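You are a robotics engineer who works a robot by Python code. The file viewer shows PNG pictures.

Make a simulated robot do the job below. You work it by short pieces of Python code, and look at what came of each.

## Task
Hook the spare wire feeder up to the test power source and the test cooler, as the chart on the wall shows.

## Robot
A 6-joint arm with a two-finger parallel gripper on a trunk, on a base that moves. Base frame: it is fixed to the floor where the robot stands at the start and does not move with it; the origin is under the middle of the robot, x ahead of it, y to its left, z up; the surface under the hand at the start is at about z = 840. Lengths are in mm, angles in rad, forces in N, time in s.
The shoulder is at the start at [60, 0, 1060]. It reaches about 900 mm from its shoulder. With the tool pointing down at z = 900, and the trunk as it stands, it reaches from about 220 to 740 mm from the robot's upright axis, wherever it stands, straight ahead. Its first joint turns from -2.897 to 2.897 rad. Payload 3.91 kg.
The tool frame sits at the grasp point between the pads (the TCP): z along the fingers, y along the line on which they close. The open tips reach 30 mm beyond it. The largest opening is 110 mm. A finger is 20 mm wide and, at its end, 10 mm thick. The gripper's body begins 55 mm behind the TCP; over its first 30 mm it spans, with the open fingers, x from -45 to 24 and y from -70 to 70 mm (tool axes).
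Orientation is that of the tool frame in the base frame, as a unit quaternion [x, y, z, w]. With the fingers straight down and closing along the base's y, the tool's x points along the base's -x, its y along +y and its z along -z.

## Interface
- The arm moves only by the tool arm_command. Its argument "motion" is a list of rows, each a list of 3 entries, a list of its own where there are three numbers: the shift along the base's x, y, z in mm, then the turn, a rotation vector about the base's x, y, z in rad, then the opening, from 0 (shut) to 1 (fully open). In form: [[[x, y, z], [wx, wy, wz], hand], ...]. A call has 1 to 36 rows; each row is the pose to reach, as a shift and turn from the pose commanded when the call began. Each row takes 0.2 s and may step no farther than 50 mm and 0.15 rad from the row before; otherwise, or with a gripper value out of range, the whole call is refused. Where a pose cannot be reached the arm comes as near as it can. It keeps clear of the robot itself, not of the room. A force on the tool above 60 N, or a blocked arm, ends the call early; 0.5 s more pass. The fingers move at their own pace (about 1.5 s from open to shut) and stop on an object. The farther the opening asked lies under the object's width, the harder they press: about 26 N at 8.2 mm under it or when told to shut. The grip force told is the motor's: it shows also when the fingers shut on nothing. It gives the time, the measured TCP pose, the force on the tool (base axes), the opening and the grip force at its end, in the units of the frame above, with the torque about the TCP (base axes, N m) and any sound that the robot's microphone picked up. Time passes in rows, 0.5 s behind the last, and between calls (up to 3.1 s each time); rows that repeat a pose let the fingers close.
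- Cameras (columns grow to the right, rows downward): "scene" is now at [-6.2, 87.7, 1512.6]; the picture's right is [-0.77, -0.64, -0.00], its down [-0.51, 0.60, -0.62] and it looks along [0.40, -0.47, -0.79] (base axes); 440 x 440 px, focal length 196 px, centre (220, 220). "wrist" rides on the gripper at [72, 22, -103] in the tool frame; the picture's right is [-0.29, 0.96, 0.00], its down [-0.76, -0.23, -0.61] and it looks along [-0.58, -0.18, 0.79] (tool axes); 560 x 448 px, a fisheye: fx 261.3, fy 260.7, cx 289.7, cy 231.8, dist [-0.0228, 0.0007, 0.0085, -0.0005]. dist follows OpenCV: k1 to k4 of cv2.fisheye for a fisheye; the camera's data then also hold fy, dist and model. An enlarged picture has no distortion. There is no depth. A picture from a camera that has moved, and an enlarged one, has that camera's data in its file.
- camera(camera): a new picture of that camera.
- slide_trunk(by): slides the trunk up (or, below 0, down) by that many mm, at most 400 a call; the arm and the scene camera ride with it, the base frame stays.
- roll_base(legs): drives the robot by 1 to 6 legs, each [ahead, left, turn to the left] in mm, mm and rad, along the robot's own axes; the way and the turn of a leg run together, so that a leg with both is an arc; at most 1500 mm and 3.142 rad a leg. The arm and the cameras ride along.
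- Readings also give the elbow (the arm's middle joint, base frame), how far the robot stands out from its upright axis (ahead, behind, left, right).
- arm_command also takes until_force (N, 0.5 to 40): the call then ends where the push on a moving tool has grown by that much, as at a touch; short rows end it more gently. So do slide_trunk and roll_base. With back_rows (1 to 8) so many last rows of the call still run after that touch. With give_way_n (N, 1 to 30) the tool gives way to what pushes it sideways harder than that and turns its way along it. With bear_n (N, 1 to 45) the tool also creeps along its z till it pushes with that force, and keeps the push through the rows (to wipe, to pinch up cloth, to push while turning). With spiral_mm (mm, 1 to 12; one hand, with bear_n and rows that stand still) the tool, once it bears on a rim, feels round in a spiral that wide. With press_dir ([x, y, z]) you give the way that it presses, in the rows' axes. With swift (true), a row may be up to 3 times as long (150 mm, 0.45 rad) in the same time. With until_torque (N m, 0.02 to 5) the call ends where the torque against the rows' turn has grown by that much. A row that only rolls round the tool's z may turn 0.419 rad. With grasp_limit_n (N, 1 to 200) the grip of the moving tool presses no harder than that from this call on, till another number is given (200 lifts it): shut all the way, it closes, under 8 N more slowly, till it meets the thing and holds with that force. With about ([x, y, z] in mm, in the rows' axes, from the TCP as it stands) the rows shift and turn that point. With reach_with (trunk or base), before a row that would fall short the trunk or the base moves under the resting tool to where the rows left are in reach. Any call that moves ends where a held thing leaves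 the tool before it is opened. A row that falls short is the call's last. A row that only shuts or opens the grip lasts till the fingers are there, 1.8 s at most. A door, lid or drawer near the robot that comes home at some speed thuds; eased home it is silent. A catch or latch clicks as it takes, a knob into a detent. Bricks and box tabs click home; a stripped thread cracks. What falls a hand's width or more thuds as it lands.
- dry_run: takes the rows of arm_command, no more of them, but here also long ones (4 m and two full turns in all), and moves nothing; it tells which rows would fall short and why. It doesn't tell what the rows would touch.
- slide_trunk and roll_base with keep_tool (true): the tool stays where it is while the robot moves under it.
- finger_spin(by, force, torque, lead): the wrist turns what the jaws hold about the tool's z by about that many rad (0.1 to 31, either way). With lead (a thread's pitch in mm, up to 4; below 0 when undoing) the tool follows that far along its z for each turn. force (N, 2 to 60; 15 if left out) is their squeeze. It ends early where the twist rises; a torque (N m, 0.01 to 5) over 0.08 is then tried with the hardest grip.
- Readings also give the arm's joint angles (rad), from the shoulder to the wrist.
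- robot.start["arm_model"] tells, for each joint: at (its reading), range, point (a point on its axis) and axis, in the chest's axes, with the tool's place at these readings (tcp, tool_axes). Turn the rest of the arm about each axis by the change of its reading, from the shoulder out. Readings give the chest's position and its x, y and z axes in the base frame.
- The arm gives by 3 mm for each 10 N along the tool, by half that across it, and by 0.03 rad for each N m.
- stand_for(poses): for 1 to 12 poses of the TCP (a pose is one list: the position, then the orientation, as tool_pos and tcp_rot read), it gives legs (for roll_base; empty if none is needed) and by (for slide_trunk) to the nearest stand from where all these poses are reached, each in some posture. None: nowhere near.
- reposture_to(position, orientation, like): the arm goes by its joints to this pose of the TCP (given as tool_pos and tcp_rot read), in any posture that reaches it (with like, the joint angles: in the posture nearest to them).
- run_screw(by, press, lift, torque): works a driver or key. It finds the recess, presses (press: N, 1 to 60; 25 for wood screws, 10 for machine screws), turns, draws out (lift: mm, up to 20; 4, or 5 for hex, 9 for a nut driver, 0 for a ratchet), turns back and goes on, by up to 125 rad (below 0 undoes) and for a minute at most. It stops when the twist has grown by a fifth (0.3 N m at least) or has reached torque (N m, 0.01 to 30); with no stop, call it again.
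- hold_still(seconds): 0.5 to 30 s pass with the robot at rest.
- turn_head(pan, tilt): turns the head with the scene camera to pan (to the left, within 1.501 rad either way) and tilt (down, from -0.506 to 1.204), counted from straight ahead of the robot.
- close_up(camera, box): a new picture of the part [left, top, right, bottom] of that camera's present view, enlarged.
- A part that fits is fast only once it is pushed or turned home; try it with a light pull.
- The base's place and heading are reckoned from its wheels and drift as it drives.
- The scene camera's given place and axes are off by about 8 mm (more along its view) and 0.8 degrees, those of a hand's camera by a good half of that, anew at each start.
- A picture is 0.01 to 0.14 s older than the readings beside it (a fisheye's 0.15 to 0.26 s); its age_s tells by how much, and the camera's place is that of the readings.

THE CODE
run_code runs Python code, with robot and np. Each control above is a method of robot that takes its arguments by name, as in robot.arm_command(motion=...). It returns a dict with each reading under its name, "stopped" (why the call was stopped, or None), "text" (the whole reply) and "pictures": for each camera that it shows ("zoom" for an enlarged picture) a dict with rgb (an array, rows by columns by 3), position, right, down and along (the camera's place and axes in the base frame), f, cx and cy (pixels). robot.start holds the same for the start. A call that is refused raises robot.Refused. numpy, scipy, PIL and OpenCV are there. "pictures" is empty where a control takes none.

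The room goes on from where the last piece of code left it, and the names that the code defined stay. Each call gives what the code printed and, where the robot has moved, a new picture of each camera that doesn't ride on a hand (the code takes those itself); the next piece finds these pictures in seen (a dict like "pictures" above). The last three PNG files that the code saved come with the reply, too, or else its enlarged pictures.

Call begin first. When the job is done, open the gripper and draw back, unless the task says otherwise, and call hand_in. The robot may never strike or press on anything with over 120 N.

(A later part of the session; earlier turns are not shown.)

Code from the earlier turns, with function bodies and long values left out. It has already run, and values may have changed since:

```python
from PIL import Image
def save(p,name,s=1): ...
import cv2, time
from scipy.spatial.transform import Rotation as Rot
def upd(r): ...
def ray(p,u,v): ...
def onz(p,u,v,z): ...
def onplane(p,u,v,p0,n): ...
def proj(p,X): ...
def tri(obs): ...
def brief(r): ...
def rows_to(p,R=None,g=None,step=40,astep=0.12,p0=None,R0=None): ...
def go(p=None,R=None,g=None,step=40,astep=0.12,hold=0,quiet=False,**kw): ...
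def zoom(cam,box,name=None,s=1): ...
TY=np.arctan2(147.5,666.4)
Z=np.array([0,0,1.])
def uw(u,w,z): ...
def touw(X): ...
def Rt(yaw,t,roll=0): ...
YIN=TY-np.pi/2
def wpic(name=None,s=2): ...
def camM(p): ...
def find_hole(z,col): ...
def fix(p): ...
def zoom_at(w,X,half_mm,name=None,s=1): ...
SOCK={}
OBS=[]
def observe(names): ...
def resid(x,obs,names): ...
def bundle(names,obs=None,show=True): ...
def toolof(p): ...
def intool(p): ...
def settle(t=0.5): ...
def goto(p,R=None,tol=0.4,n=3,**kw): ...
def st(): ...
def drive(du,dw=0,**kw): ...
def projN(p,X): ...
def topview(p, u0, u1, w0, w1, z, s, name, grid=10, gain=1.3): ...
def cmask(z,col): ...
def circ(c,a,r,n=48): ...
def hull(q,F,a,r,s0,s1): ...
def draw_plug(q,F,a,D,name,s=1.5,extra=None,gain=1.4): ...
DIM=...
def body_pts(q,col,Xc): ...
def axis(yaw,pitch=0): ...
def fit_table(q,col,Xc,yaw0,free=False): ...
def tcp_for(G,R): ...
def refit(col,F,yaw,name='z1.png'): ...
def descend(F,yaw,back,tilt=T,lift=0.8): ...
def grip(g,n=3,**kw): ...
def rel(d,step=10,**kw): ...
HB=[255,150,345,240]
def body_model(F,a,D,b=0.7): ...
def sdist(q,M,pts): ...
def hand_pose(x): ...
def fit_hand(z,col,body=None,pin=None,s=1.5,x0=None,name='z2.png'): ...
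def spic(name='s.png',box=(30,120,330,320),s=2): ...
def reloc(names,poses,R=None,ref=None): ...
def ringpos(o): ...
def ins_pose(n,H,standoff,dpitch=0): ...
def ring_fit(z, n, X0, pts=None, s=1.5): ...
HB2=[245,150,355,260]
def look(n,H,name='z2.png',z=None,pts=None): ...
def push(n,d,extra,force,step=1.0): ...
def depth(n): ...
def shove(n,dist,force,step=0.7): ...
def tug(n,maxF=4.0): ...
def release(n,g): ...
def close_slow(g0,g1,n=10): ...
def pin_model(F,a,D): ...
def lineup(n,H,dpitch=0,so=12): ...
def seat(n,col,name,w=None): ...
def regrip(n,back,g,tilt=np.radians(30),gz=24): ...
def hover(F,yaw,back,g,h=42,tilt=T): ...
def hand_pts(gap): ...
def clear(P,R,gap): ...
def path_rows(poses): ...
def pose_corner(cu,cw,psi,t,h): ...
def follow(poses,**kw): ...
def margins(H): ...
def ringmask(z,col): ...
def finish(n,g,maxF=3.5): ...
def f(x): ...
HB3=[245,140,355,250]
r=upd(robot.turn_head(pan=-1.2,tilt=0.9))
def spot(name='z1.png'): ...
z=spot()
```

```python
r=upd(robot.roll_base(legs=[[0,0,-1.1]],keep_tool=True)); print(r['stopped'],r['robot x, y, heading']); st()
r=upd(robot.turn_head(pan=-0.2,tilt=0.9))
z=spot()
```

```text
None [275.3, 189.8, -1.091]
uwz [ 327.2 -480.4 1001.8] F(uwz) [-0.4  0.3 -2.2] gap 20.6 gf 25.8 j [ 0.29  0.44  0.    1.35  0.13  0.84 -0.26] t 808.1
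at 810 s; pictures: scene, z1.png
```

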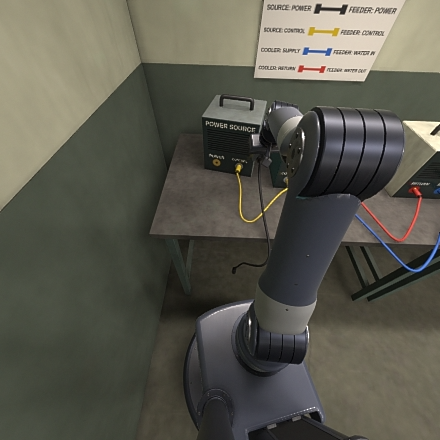

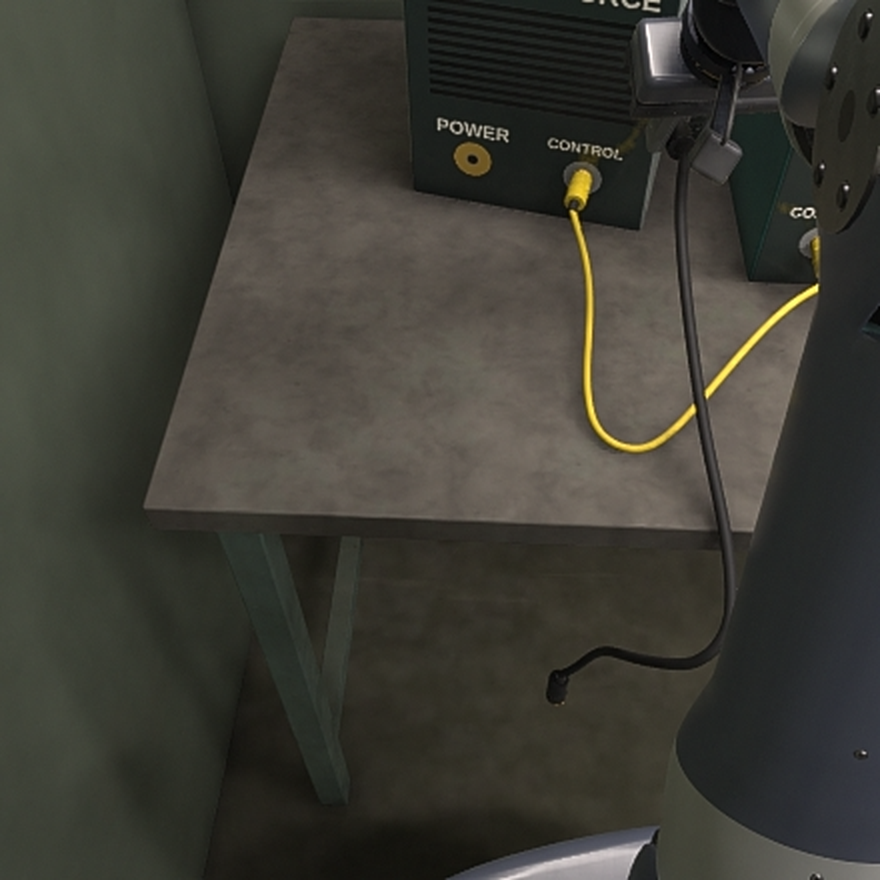

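```python
drive(0,110,keep_tool=True)
go(uw(330,-400,1100),Rt(TY-1.4,np.radians(50)),step=6,astep=0.03,quiet=True); st()
for i in range(2): r=upd(robot.slide_trunk(by=100,until_force=8)); print(r['stopped'])
ps=[(uw(330,-240,1400),Rt(TY-1.4,np.radians(80))),(uw(330,-240,1700),Rt(TY-1.4,np.radians(92)))]
print(robot.dry_run(motion=path_rows(ps))['text'])
st(); z=spot()
```

```text
None [248.7, 298.4, -1.093]
uwz [ 329.5 -397.5 1100.4] F(uwz) [-0.3  0.3 -2.5] gap 20.6 gf 25.6 j [ 0.31  0.34  0.    1.32  0.29  0.64 -0.37] t 818.1
None
None
every row is in reach
uwz [ 328.7 -398.6 1299.7] F(uwz) [ 0.3  1.1 -1.7] gap 20.6 gf 25.4 j [ 0.31  0.34  0.    1.32  0.29  0.64 -0.38] t 831.8
at 832 s; pictures: scene, z1.png
```

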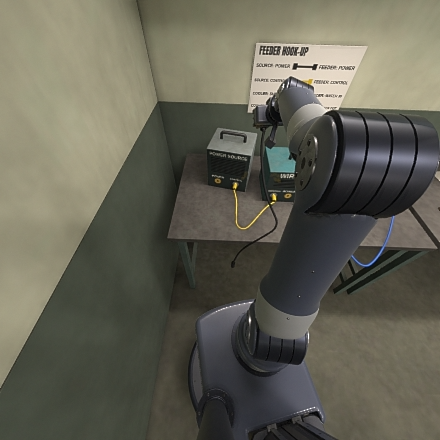

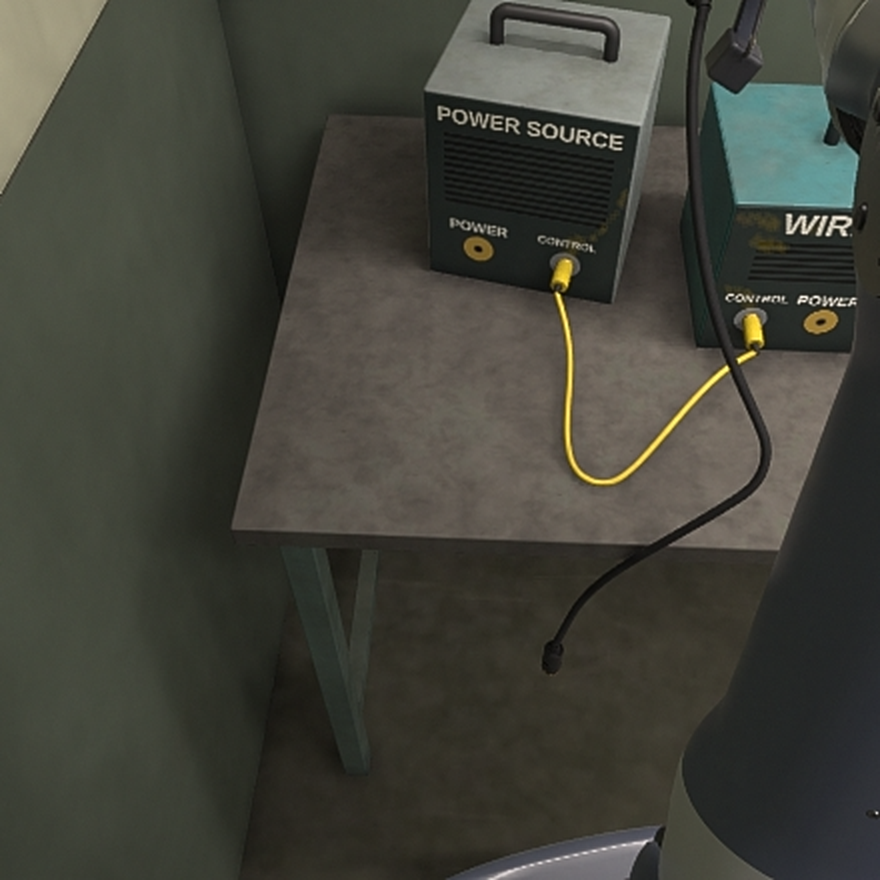

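```python
go(uw(340,-250,1400),Rt(TY-1.4,np.radians(80)),step=7,astep=0.03,quiet=True); st()
go(uw(340,-240,1560),Rt(TY-1.4,np.radians(88)),step=7,astep=0.03,quiet=True,until_force=6); st()
z=spot('z1.png')
go(uw(340,-240,1720),Rt(TY-1.4,np.radians(92)),step=6,astep=0.03,quiet=True,until_force=6); settle(2); st()
z=spot('z2.png')
```

```text
uwz [ 340.4 -251.  1400.6] F(uwz) [-0.2  0.1 -2.6] gap 20.6 gf 25.4 j [ 0.33 -0.2   0.    1.83  1.11  0.27 -1.14] t 838.1
uwz [ 341.4 -240.  1560.2] F(uwz) [-0.  -0.2 -2.1] gap 20.6 gf 24.5 j [ 0.35 -0.22  0.    1.46  0.66  0.44 -0.62] t 845.2
uwz [ 337.7 -239.4 1718.8] F(uwz) [-1.6  0.6 -2.3] gap 20.6 gf 25.4 j [ 0.35 -0.04  0.    0.84  0.38  0.77 -0.27] t 854.5
at 855 s; pictures: scene, z1.png, z2.png
```

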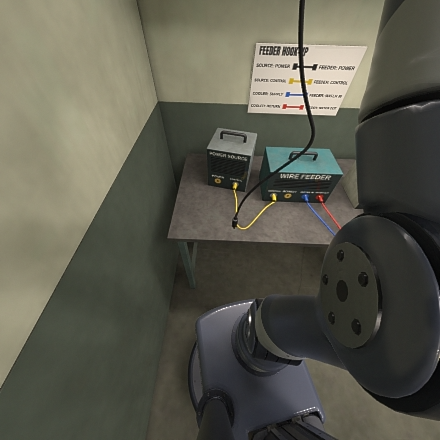

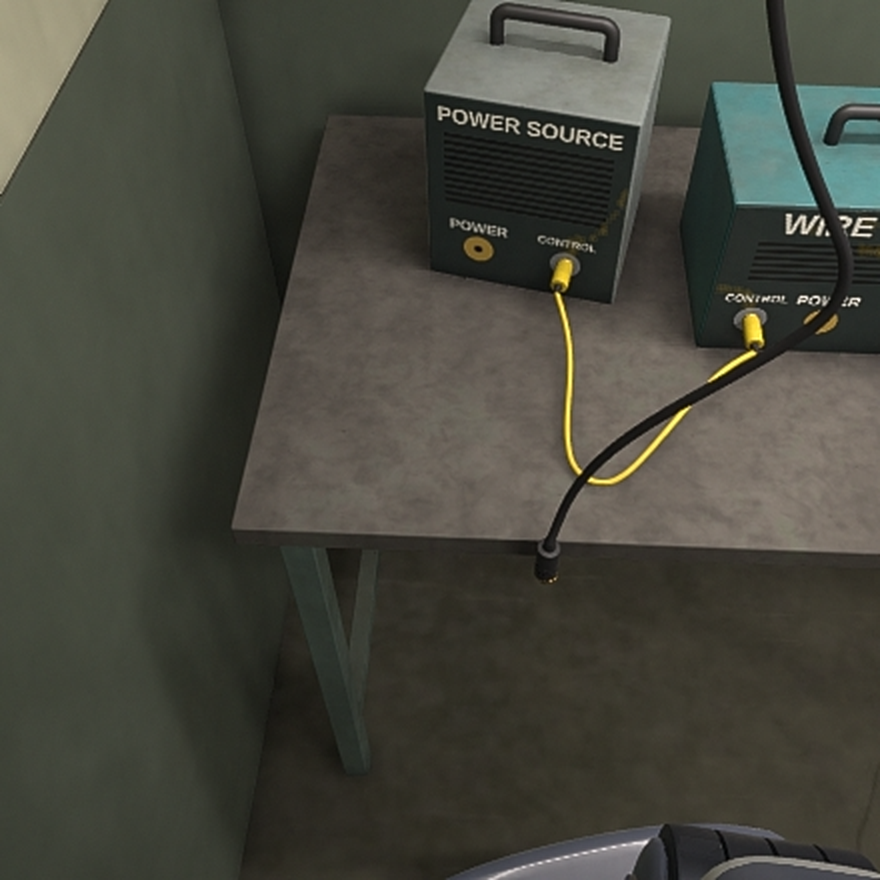

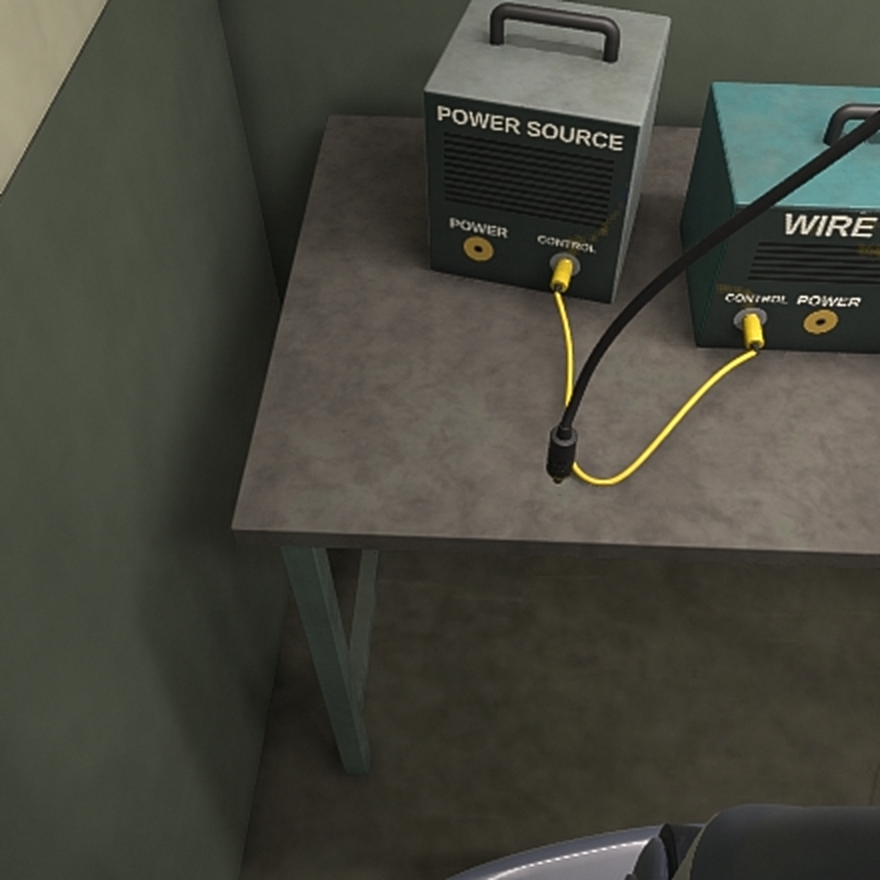

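```python
z1_=dict(z); z1_['position']=np.array(z['position'])+Z*160
X,e=tri([(z1_,548/2,582/2),(z,557/2,481/2)]); print(touw(X),e)
print('check', touw(onz(z,478/2,249/2,889.5)), touw(SOCK['s_pow']['X']), touw(onz(z,820/2,322/2,889.5)))
```

```text
[ 416.881 -200.89   969.577] [0.3, 0.3]
check [ 505.279 -572.251  889.5  ] [ 478.  -582.3  889.5] [ 144.285 -478.467  889.5  ]
at 855 s; pictures: none, as the robot has not moved
```

```python
drive(0,-180,until_force=20); settle(1); st()
Rh=Rt(TY-1.4,np.radians(92))
print(robot.dry_run(motion=rows_to(uw(470,-510,1680),Rh))['text'])
go(uw(470,-510,1690),Rh,step=5,quiet=True); settle(3); st()
z=zoom('scene',[120,110,320,310]); save(z,'z1.png',2)
```

```text
None [289.1, 120.7, -1.091]
uwz [ 339.7 -420.3 1718.3] F(uwz) [ 0.4  0.5 -1.7] gap 20.6 gf 25.5 j [ 0.35 -0.04  0.    0.84  0.38  0.77 -0.27] t 860.2
every row is in reach
uwz [ 468.7 -511.6 1690.8] F(uwz) [ 0.5  0.5 -2.9] gap 20.6 gf 25.2 j [-0.08  0.2   0.    0.7  -0.29  0.65  0.22] t 870.3
at 870 s; pictures: scene, z1.png
```

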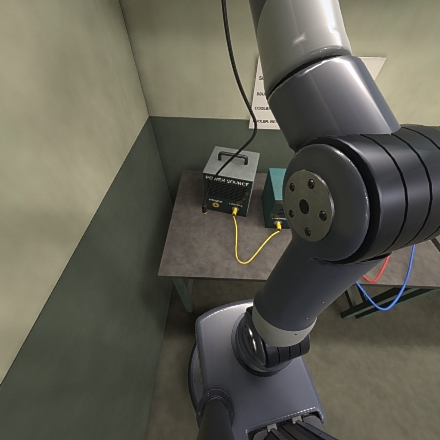

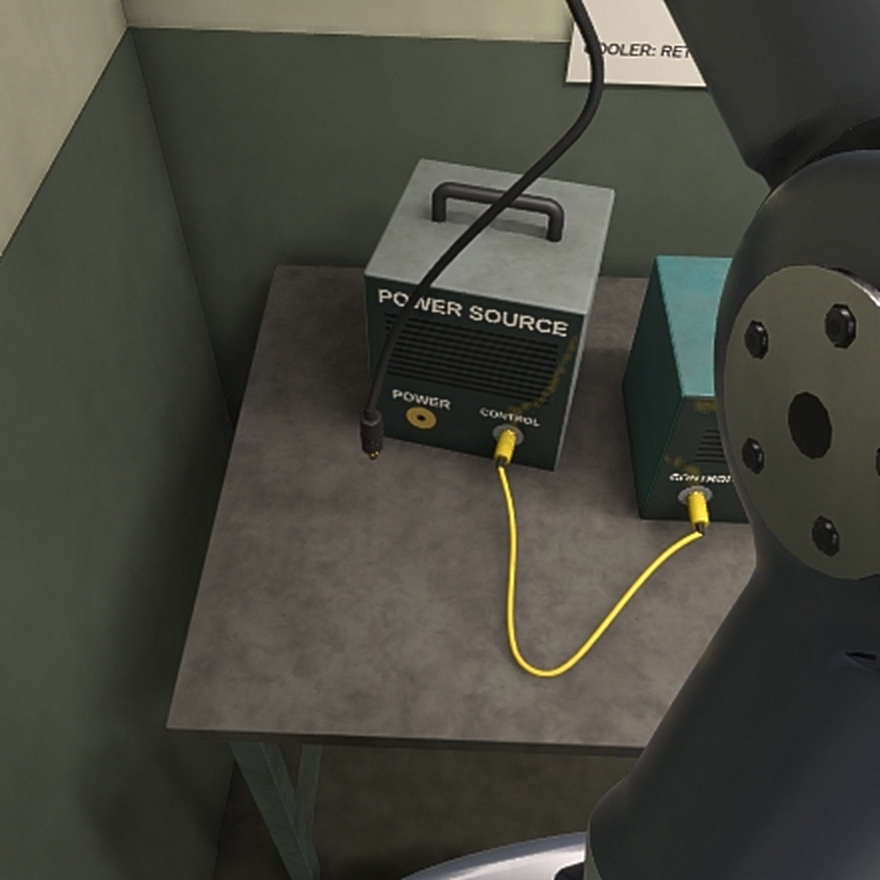

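```python
def spot(name='z1.png',s=2):
    z=zoom('scene',[130,130,330,330]); save(z,name,s); return z
go(uw(470,-530,1595),Rt(TY-1.4,np.radians(90)),step=5,astep=0.02,quiet=True)
go(uw(410,-535,1510),Rt(TY-1.4,np.radians(82)),step=5,astep=0.02,quiet=True); settle(1); st()
z=spot('z1.png',1.5)
go(uw(345,-520,1380),Rt(TY-1.4,np.radians(70)),step=6,astep=0.02,quiet=True); settle(1); st()
z=spot('z2.png')
```

```text
uwz [ 409.4 -533.7 1512.1] F(uwz) [ 0.5 -0.  -1.7] gap 20.6 gf 25.1 j [ 0.11  0.08  0.    1.29  0.04  0.34 -0.04] t 881.9
uwz [ 345.2 -519.9 1377.8] F(uwz) [-0.3 -0.2 -1.4] gap 20.6 gf 25.7 j [ 0.3   0.07  0.    1.57  0.63  0.34 -0.68] t 888.5
at 889 s; pictures: scene, z1.png, z2.png
```

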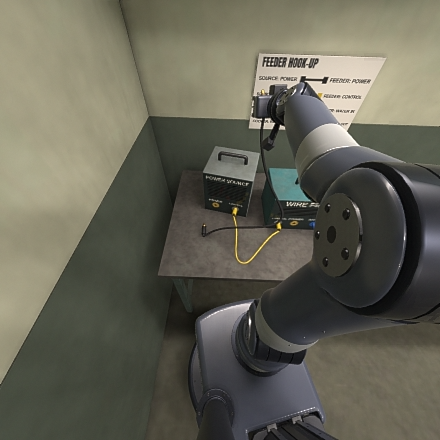

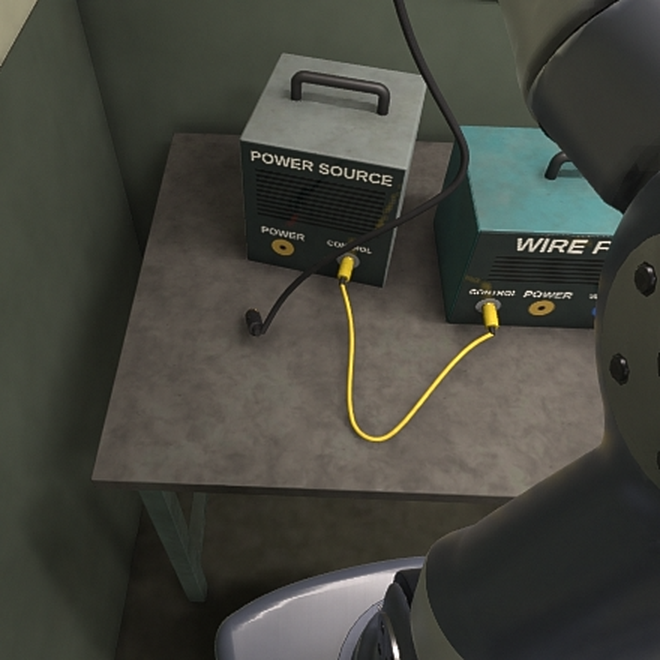

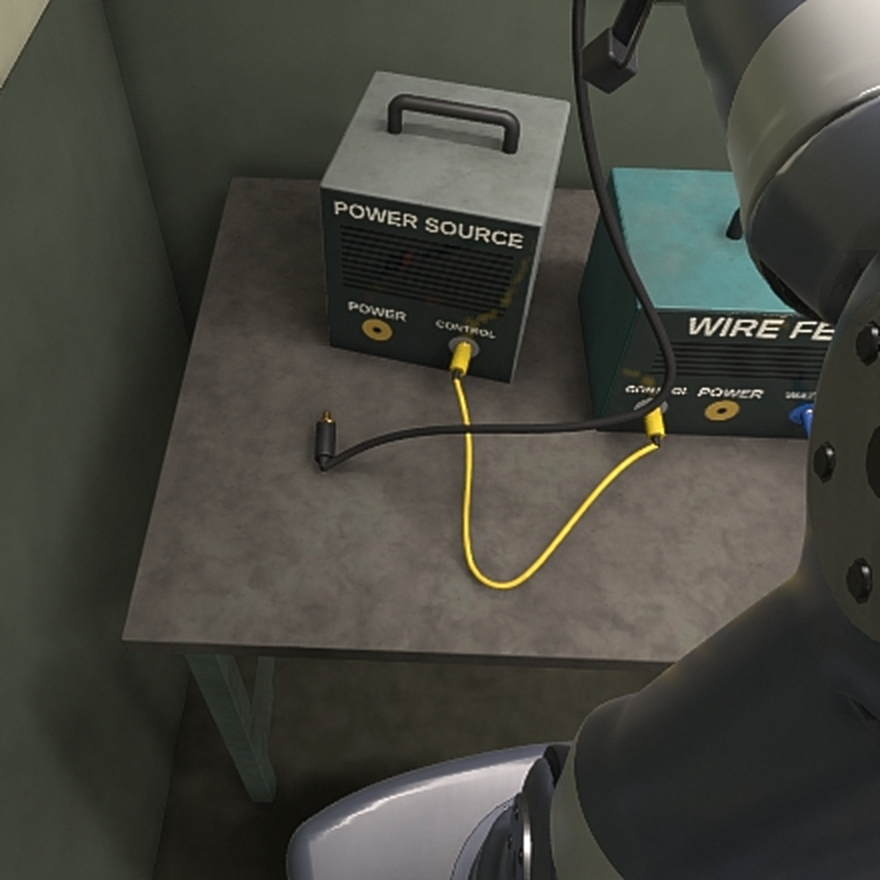

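```python
r=upd(robot.slide_trunk(by=-200,keep_tool=True)); st()
go(uw(300,-500,1250),Rt(TY-1.5,np.radians(52)),step=6,astep=0.02,quiet=True); settle(1); st()
def spot(name='z1.png',s=2):
    z=zoom('scene',[110,100,370,360]); save(z,name,s); return z
z=spot('z1.png',1.5)
go(uw(245,-455,1120),Rt(TY-1.57,np.radians(40)),step=6,astep=0.02,quiet=True); settle(1); st()
z=spot('z2.png'); w=wpic('w.png',1.5)
```

```text
uwz [ 343.8 -521.5 1378.9] F(uwz) [-0.3  1.  -1.2] gap 20.6 gf 25.4 j [ 0.3   0.16  0.    0.88  0.26  0.91 -0.23] t 892.0
uwz [ 300.4 -499.5 1249.7] F(uwz) [ 0.2 -0.6 -1.9] gap 20.6 gf 25.7 j [ 0.36  0.11  0.    1.15  0.16  0.98 -0.19] t 898.0
uwz [ 245.  -455.3 1119.6] F(uwz) [ 0.  -0.7 -1.5] gap 20.6 gf 25.2 j [ 0.5   0.07  0.    1.49  0.2   0.91 -0.32] t 904.4
at 904 s; pictures: scene, z1.png, z2.png, w.png
```

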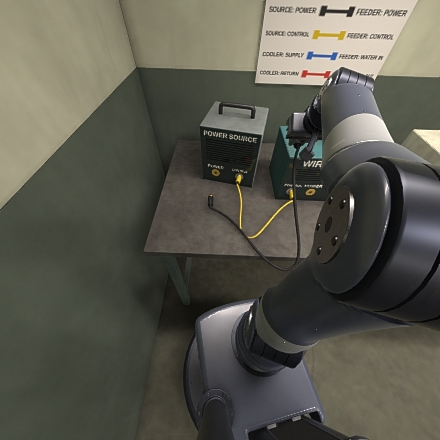

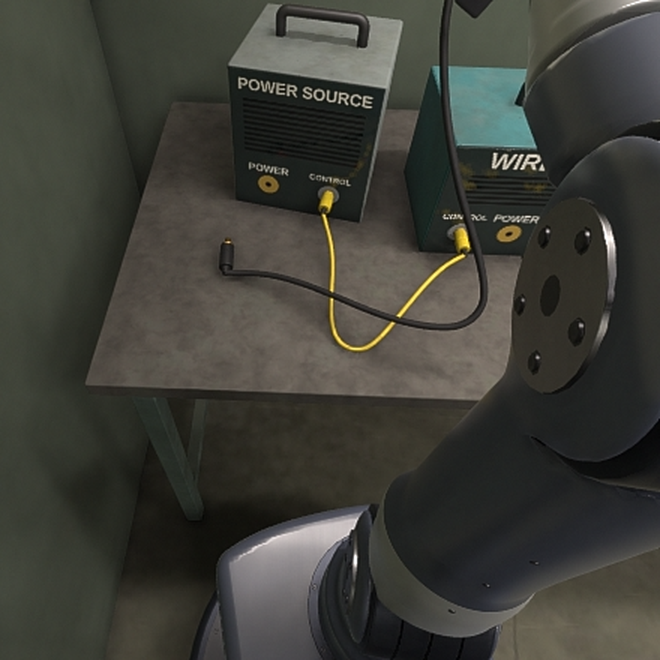

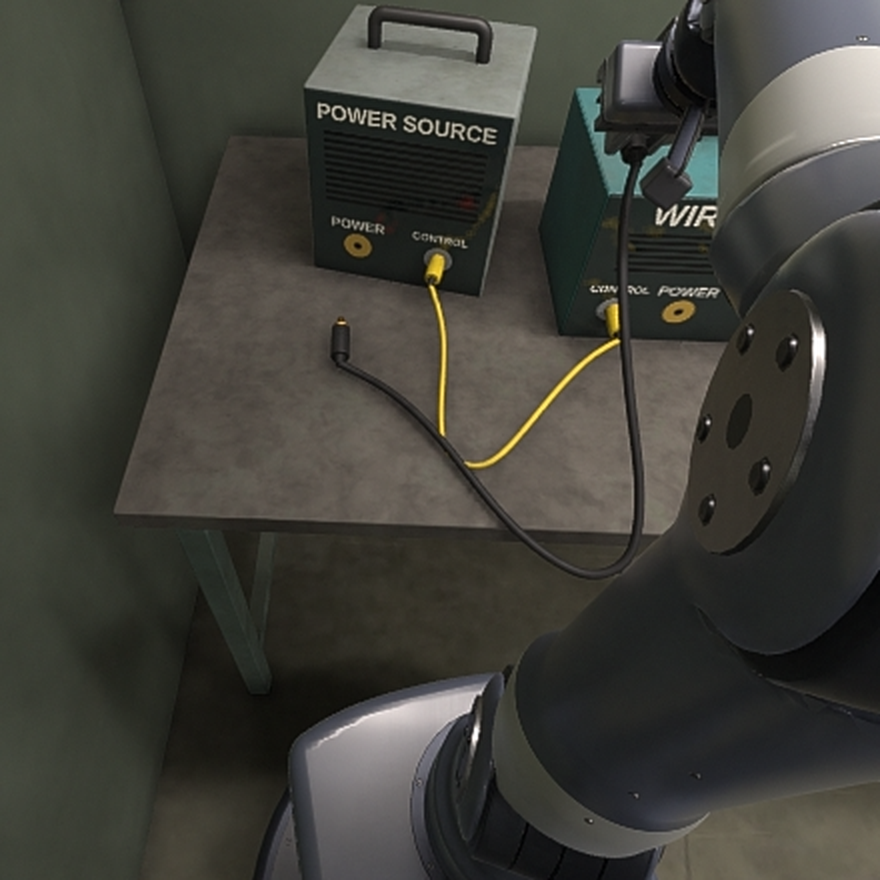

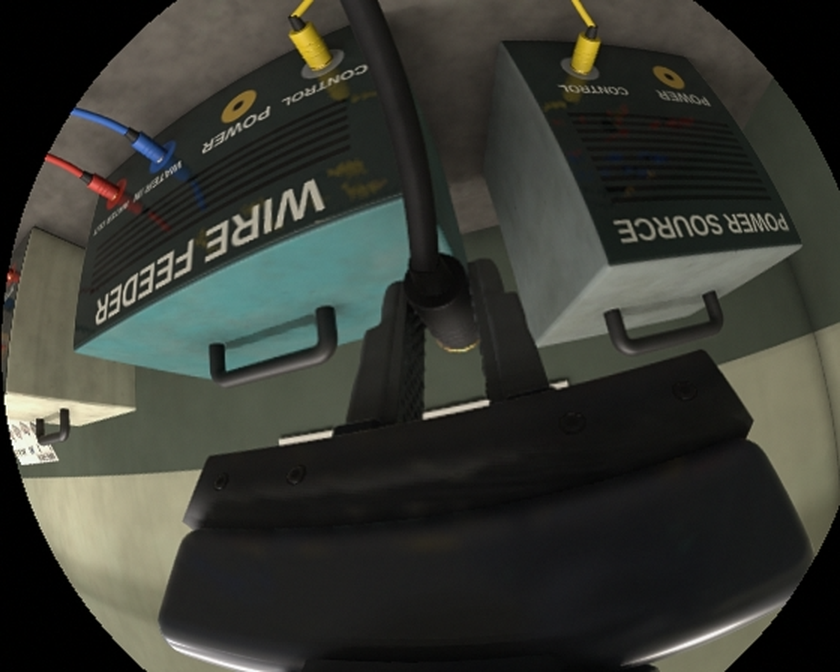

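```python
q=fix(w)
old={n:SOCK[n]['X'].copy() for n in SOCK}; old['f_pow']=uw(107.6,-487.5,890)
SOCK['f_pow']['X']=onz(q,237/1.5,105/1.5,890); SOCK['s_pow']['X']=onz(q,668/1.5,76/1.5,889.5)
k=len(OBS); print(observe(['f_pow','s_pow']))
for o in OBS[k:]:
    print(o['n'],touw(ringpos(o)),touw(onz(fix(o['z']),*o['uv'],889.7)),touw(old[o['n']])); SOCK[o['n']]['X']=onz(fix(o['z']),*o['uv'],889.7)
a=SOCK['s_pow']['X']-SOCK['f_pow']['X']; b=old['s_pow']-old['f_pow']
dth=np.arctan2(a[1],a[0])-np.arctan2(b[1],b[0]); print(np.degrees(dth),np.linalg.norm(a),np.linalg.norm(b))
```

```text
['f_pow', 's_pow']
f_pow [ 118.613 -487.071  891.745] [ 117.498 -488.279  889.7  ] [ 107.6 -487.5  890. ]
s_pow [ 491.846 -576.817  889.01 ] [ 491.246 -576.179  889.7  ] [ 478.  -582.3  889.5]
1.1214098512706232 383.9449097413966 382.339443426911
at 904 s; pictures: 940_zoom.png, 941_zoom.png
```

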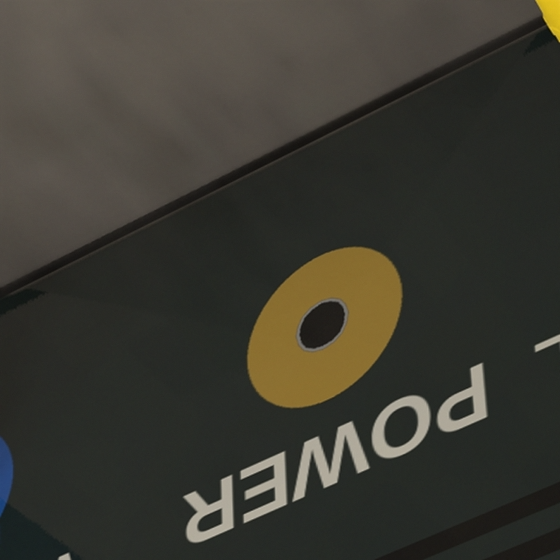

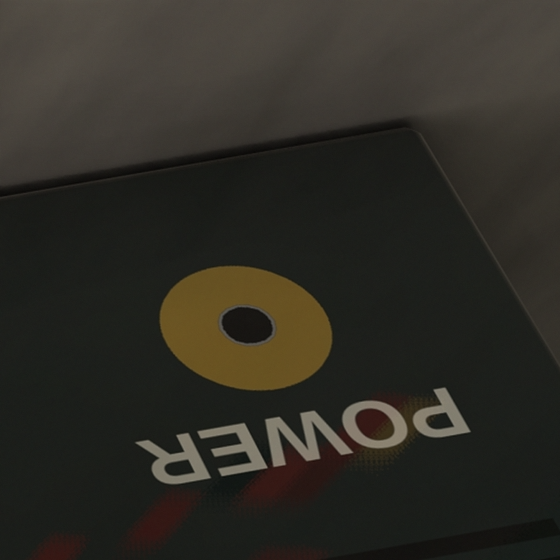

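```python
dth=np.radians(1.0); Rd=Rot.from_rotvec(Z*dth)
c_old=(old['f_pow']+old['s_pow'])/2; c_new=(uw(118,-487.8,890)+uw(491.5,-576.5,889.5))/2
for n in SOCK:
    SOCK[n]['X']=c_new+Rd.apply(old[n]-c_old); SOCK[n]['n']=Rd.apply(SOCK[n]['n']); print(n,touw(SOCK[n]['X']))
YF=YIN+dth
go(uw(200,-410,1070),Rt(YF,np.radians(35)),step=5,astep=0.02,quiet=True)
go(uw(150,-402,970),Rt(YF,np.radians(30)),step=5,astep=0.02,quiet=True); settle(1); st()
z=spot('z1.png',1.5)
go(uw(118,-402,925),Rt(YF,np.radians(30)),step=4,astep=0.02,quiet=True); settle(1); st()
z=spot('z2.png',1.5)
zh=zoom('wrist',HB3); im=np.clip(np.asarray(zh['rgb'])*2.2,0,255); save(dict(rgb=im),'z3.png',1.5)
```

```text
f_pow [ 118.751 -487.989  890.   ]
f_win [  29.67  -489.844  890.3  ]
f_wout [ -46.358 -492.391  890.399]
f_ctl [ 194.743 -486.863  889.5  ]
c_ret [-300.988 -466.512  891.   ]
c_sup [-400.28  -467.845  890.8  ]
s_pow [ 490.749 -576.311  889.5  ]
s_ctl [ 392.206 -557.528  889.   ]
uwz [ 148.5 -403.3  969.9] F(uwz) [-0.7 -1.  -1.3] gap 20.6 gf 25.5 j [ 0.8   0.21  0.    1.74  0.39  0.77 -0.78] t 914.3
uwz [ 119.3 -400.5  925.6] F(uwz) [ 0.1  0.1 -0.7] gap 20.6 gf 25.4 j [ 0.87  0.31  0.    1.77  0.48  0.68 -0.95] t 918.7
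at 919 s; pictures: scene, z1.png, z2.png, z3.png
```

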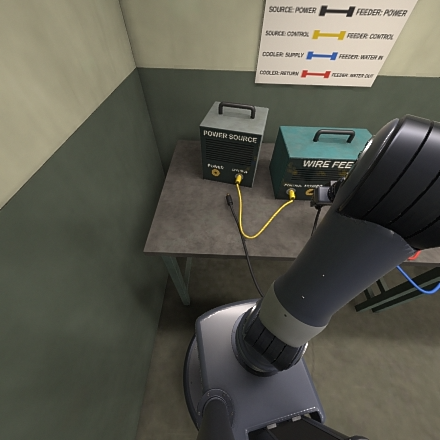

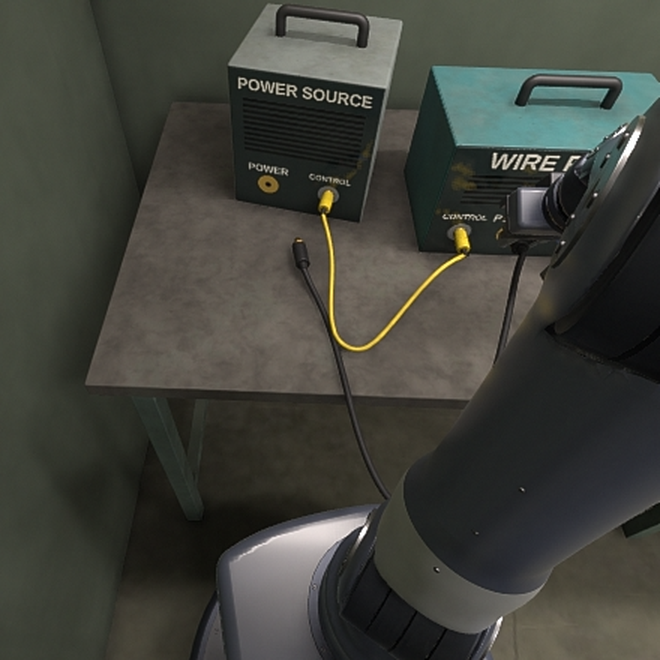

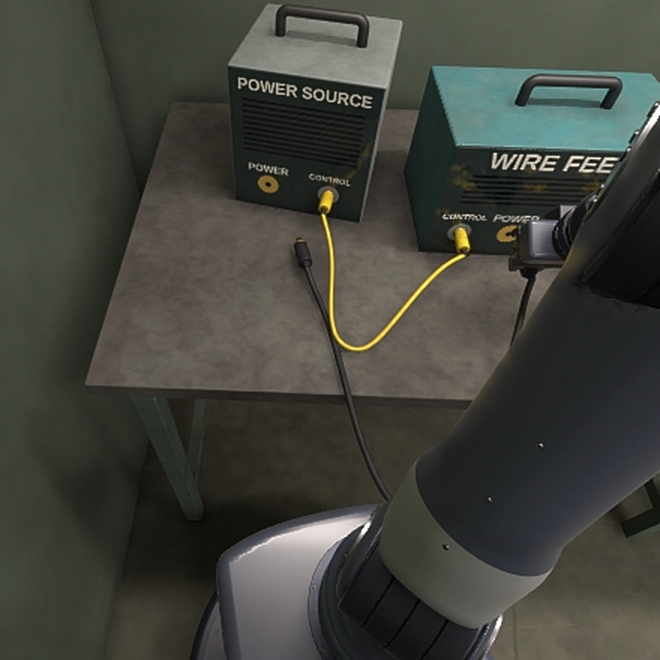

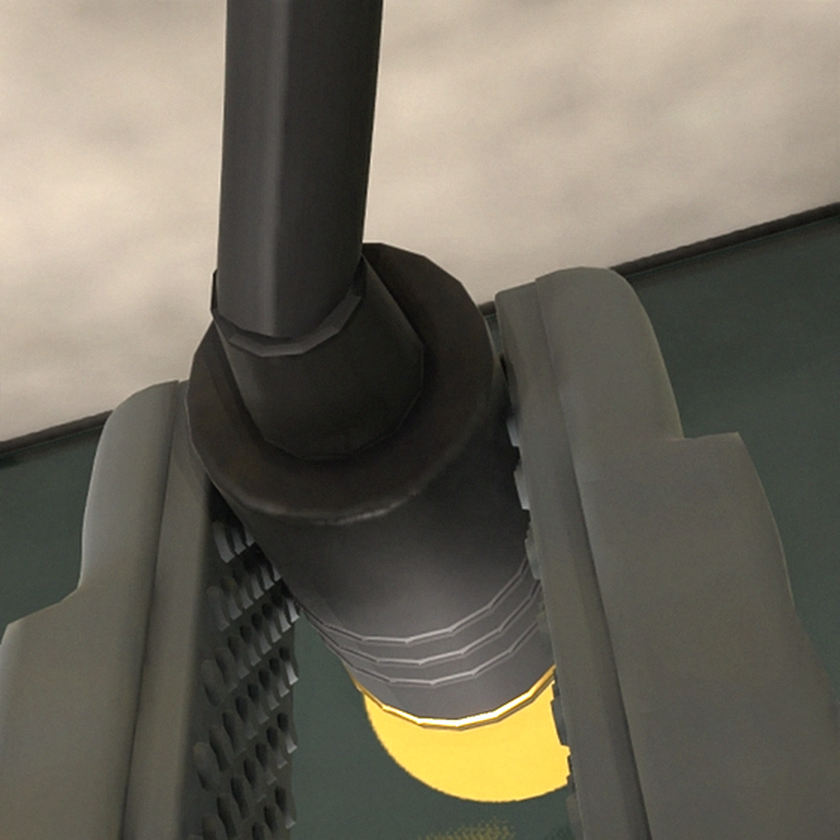

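```python
print(HB,HB2,HB3,DIM)
print({k:(touw(v['X']).round(1) if isinstance(v,dict) else v) for k,v in SOCK.items()})
```

```text
[255, 150, 345, 240] [245, 150, 355, 260] [245, 140, 355, 250] {'red': {'r': 7.5, 'L': 33, 'pr': 2.8, 'pl': 15.5, 'pb': 1.3}, 'blue': {'r': 7.5, 'L': 33, 'pr': 2.8, 'pl': 15.5, 'pb': 1.3}, 'yellow': {'r': 9.0, 'L': 36.5, 'pr': 5.9, 'pl': 13, 'pb': 1.4}, 'black': {'r': 11.0, 'L': 45, 'pr': 4.5, 'pl': 15, 'pb': 1.3}}
{'f_pow': array([ 118.8, -488. ,  890. ]), 'f_win': array([  29.7, -489.8,  890.3]), 'f_wout': array([ -46.4, -492.4,  890.4]), 'f_ctl': array([ 194.7, -486.9,  889.5]), 'c_ret': array([-301. , -466.5,  891. ]), 'c_sup': array([-400.3, -467.8,  890.8]), 's_pow': array([ 490.7, -576.3,  889.5]), 's_ctl': array([ 392.2, -557.5,  889. ])}
at 919 s; pictures: none, as the robot has not moved
```

```python
w=wpic('w.png',1.5)
zh=zoom('wrist',HB3,'zh.png',1.5)
print(zh['rgb'].shape)
```

```text
(560, 560, 3)
at 919 s; pictures: w.png, zh.png
```

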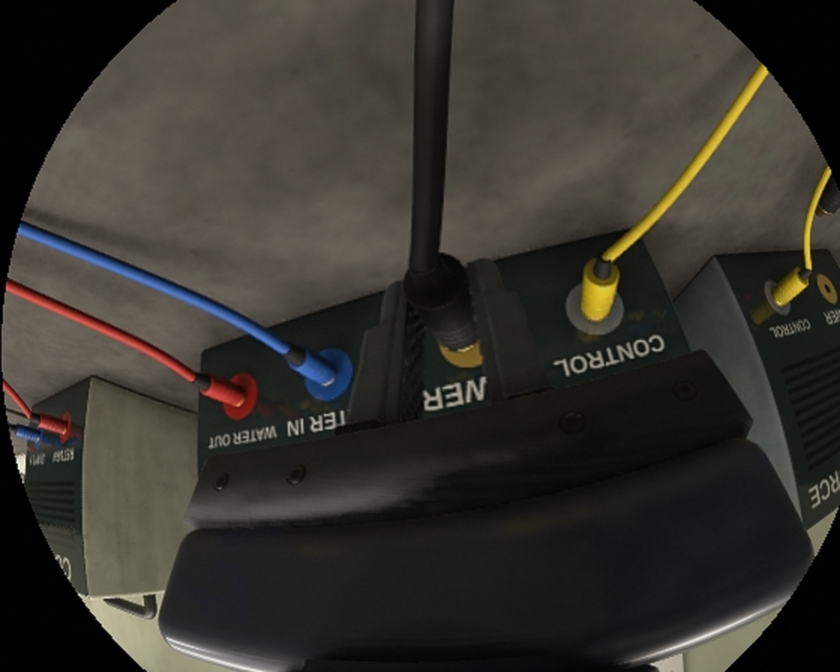

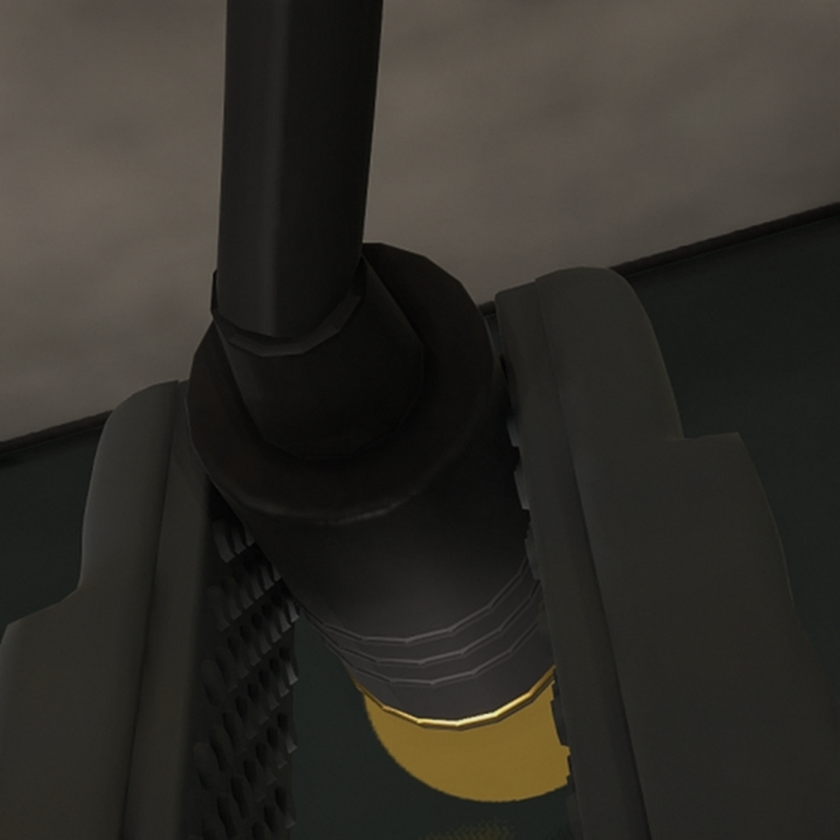

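```python
body=[(187,405),(194,355),(212,320),(200,460),(260,552),(300,610),(350,675),(385,712),(430,728),(465,731),(505,720),(545,690),(380,243),(420,255),(460,282),(487,325)]
HK=fit_hand(zh,'black',body=body); margins(HK)
im=np.clip((np.asarray(zh['rgb'])/255.)**0.55*255*1.2,0,255).astype(np.uint8)
Image.fromarray(cv2.resize(im,None,fx=1.5,fy=1.5,interpolation=cv2.INTER_CUBIC)).save('zg.png')
```

```text
centre [-3.298 -0.032 22.594] pitch 31.6 yaw 0.1 front [-22.466   0.004  34.378] tip [-35.244   0.028  42.234] rms 0.77
nose beyond finger corner 12.9, beyond body corner 25.9
at 919 s; pictures: z2.png, zg.png
```

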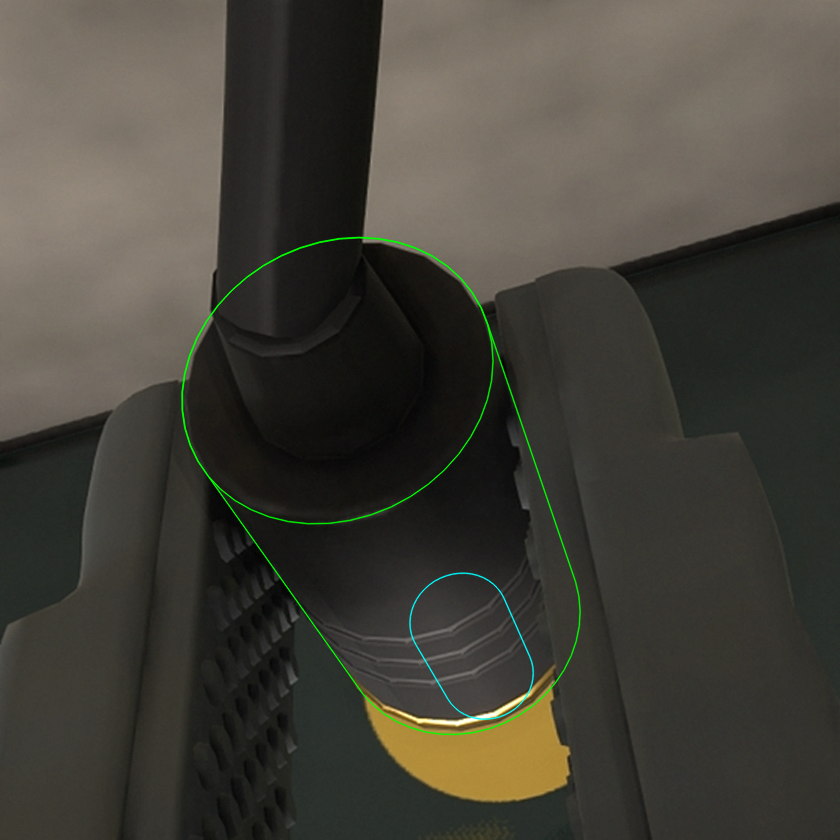

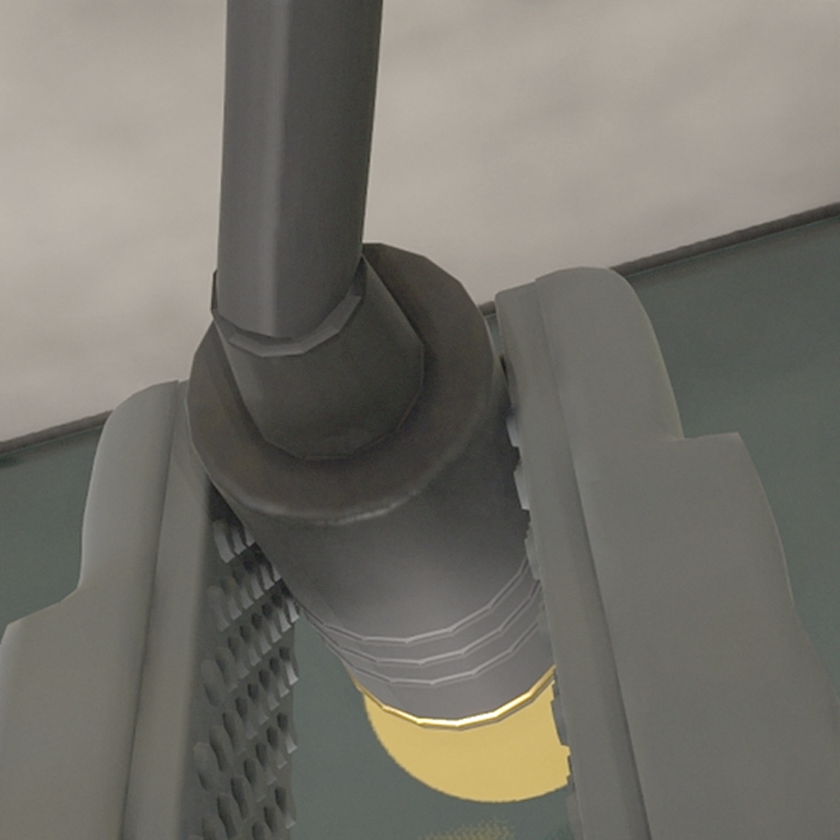

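```python
print(SOCK['f_pow'])
P,R=ins_pose('f_pow',HK,45); go(P+Z*0,R,step=6,astep=0.04,quiet=True); settle(); st()
d=look('f_pow',HK,name='za.png')
d=lineup('f_pow',HK,so=14)
```

```text
{'col': 'gold', 'X': array([ 221.403, -450.795,  890.   ]), 'n': array([-0.233,  0.972,  0.   ]), 'Rr': 17.1, 'Ri': np.float64(5.64625128154418)}
uwz [ 118.3 -391.6  906.3] F(uwz) [-0.4  0.4 -0.9] gap 20.6 gf 25.2 j [ 0.9   0.33  0.    1.83  0.58  0.62 -1.06] t 920.9
ring inliers 123 of 324
hole-tip: side(+u) 0.27  up 2.34  standoff 42.95  hole at [ 118.871 -487.513  890.791]
uwz [ 117.1 -422.2  907.7] F(uwz) [ 0.  -0.3 -1.5] gap 20.6 gf 25.2 j [ 0.85  0.38  0.    1.75  0.55  0.61 -1.  ] t 925.3
ring inliers 151 of 294
hole-tip: side(+u) 1.13  up 0.28  standoff 12.12  hole at [ 118.828 -487.115  892.253]
at 925 s; pictures: scene, za.png, z2.png
```

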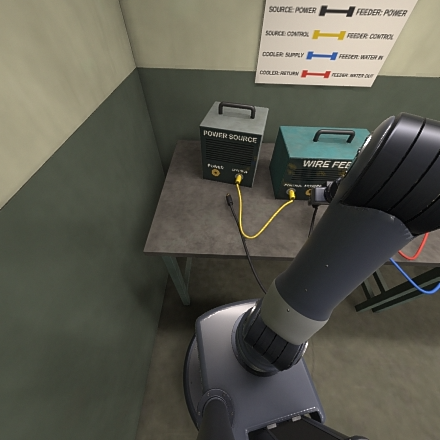

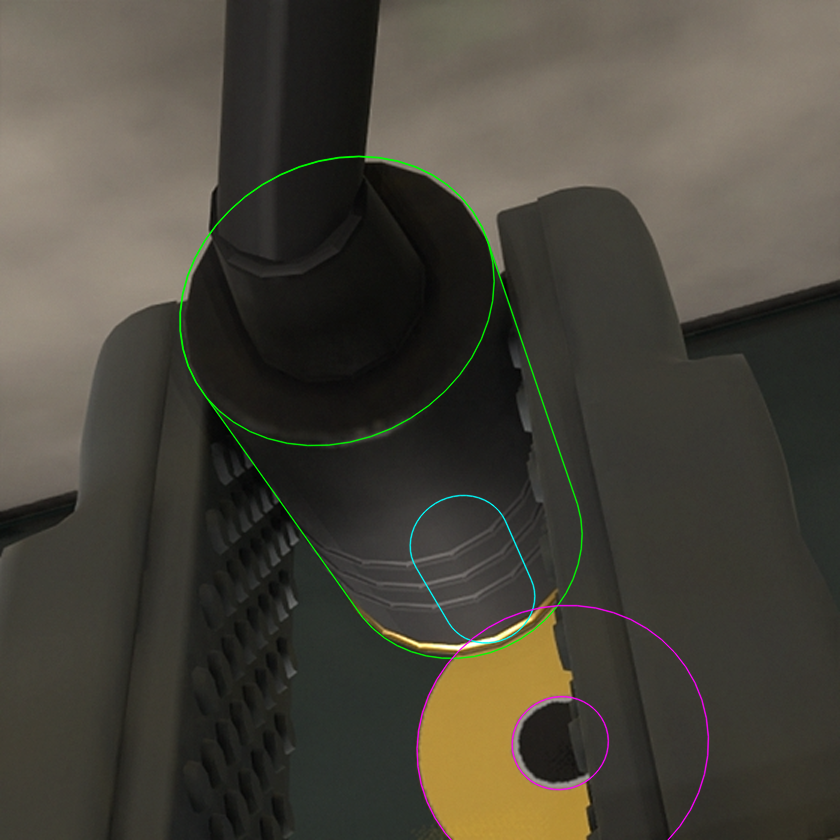

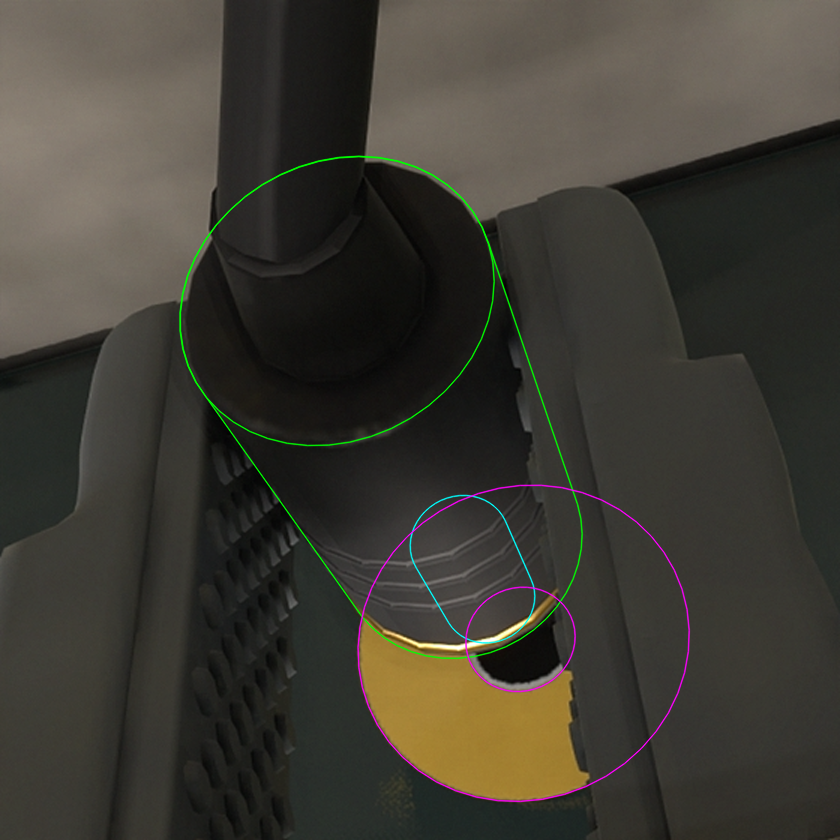

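```python
r=push('f_pow',d,14,8)
print(r['text'])
```

```text
["stopped in row 19: the force on the tool changed by as much as was asked; the commanded pose now lies on the row's line, as far along as the tool got"]
uwz [ 119.4 -444.3  907.6] F(uwz) [-2.3  0.9 -1.5] gap 20.6 gf 25.4 j [ 0.81  0.42  0.    1.69  0.5   0.62 -0.91] t 929.6
pin depth [10.03  0.76 -0.38]
clock: 929.6
tool_pos: [212.6, -408.0, 907.6]
tcp_rot: [0.597, 0.757, -0.166, 0.21]
contact_force: [-2.4, 0.4, -1.5]
torque: [0.04, 0.06, -0.21]
finger_gap: 20.6
grasp_force: 25.4
joint angles: [0.812, 0.421, 0.0, 1.686, 0.496, 0.623, -0.913]
elbow: [277.5, -44.4, 1282.4]
joints allow a turn about the tool's z of: [3.84, -2.094]
trunk travel left (down, up): [-378.0, 212.0]
robot x, y, heading: [289.1, 120.8, -1.091]
stands out: [462.0, 296.0, 296.0, 365.0]
chest position: [288.7, 121.1, 937.3]
chest axes: [[0.461, -0.8874, -0.0003], [0.8874, 0.461, 0.0004], [-0.0002, -0.0004, 1.0]]
head pan, tilt: [-0.202, 0.901]
stopped in row 19: the force on the tool changed by as much as was asked; the commanded pose now lies on the row's line, as far along as the tool got
at 930 s; pictures: scene
```

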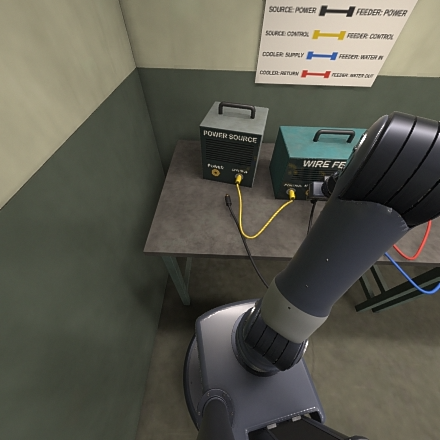

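```python
r=shove('f_pow',14,23)
z=zoom('wrist',HB2,'z1.png',1.5)
```

```text
['mean force: [-7.03, 20.43, -0.77]', 'heard: snap']
uwz [ 118.5 -449.5  908.3] F(uwz) [-2.5 21.1 -1.2] gap 20.6 gf 25.5 j [ 0.8   0.44  0.    1.66  0.48  0.63 -0.9 ] t 934.1
pin depth [15.23 -0.28  0.32]
at 934 s; pictures: scene, z1.png
```

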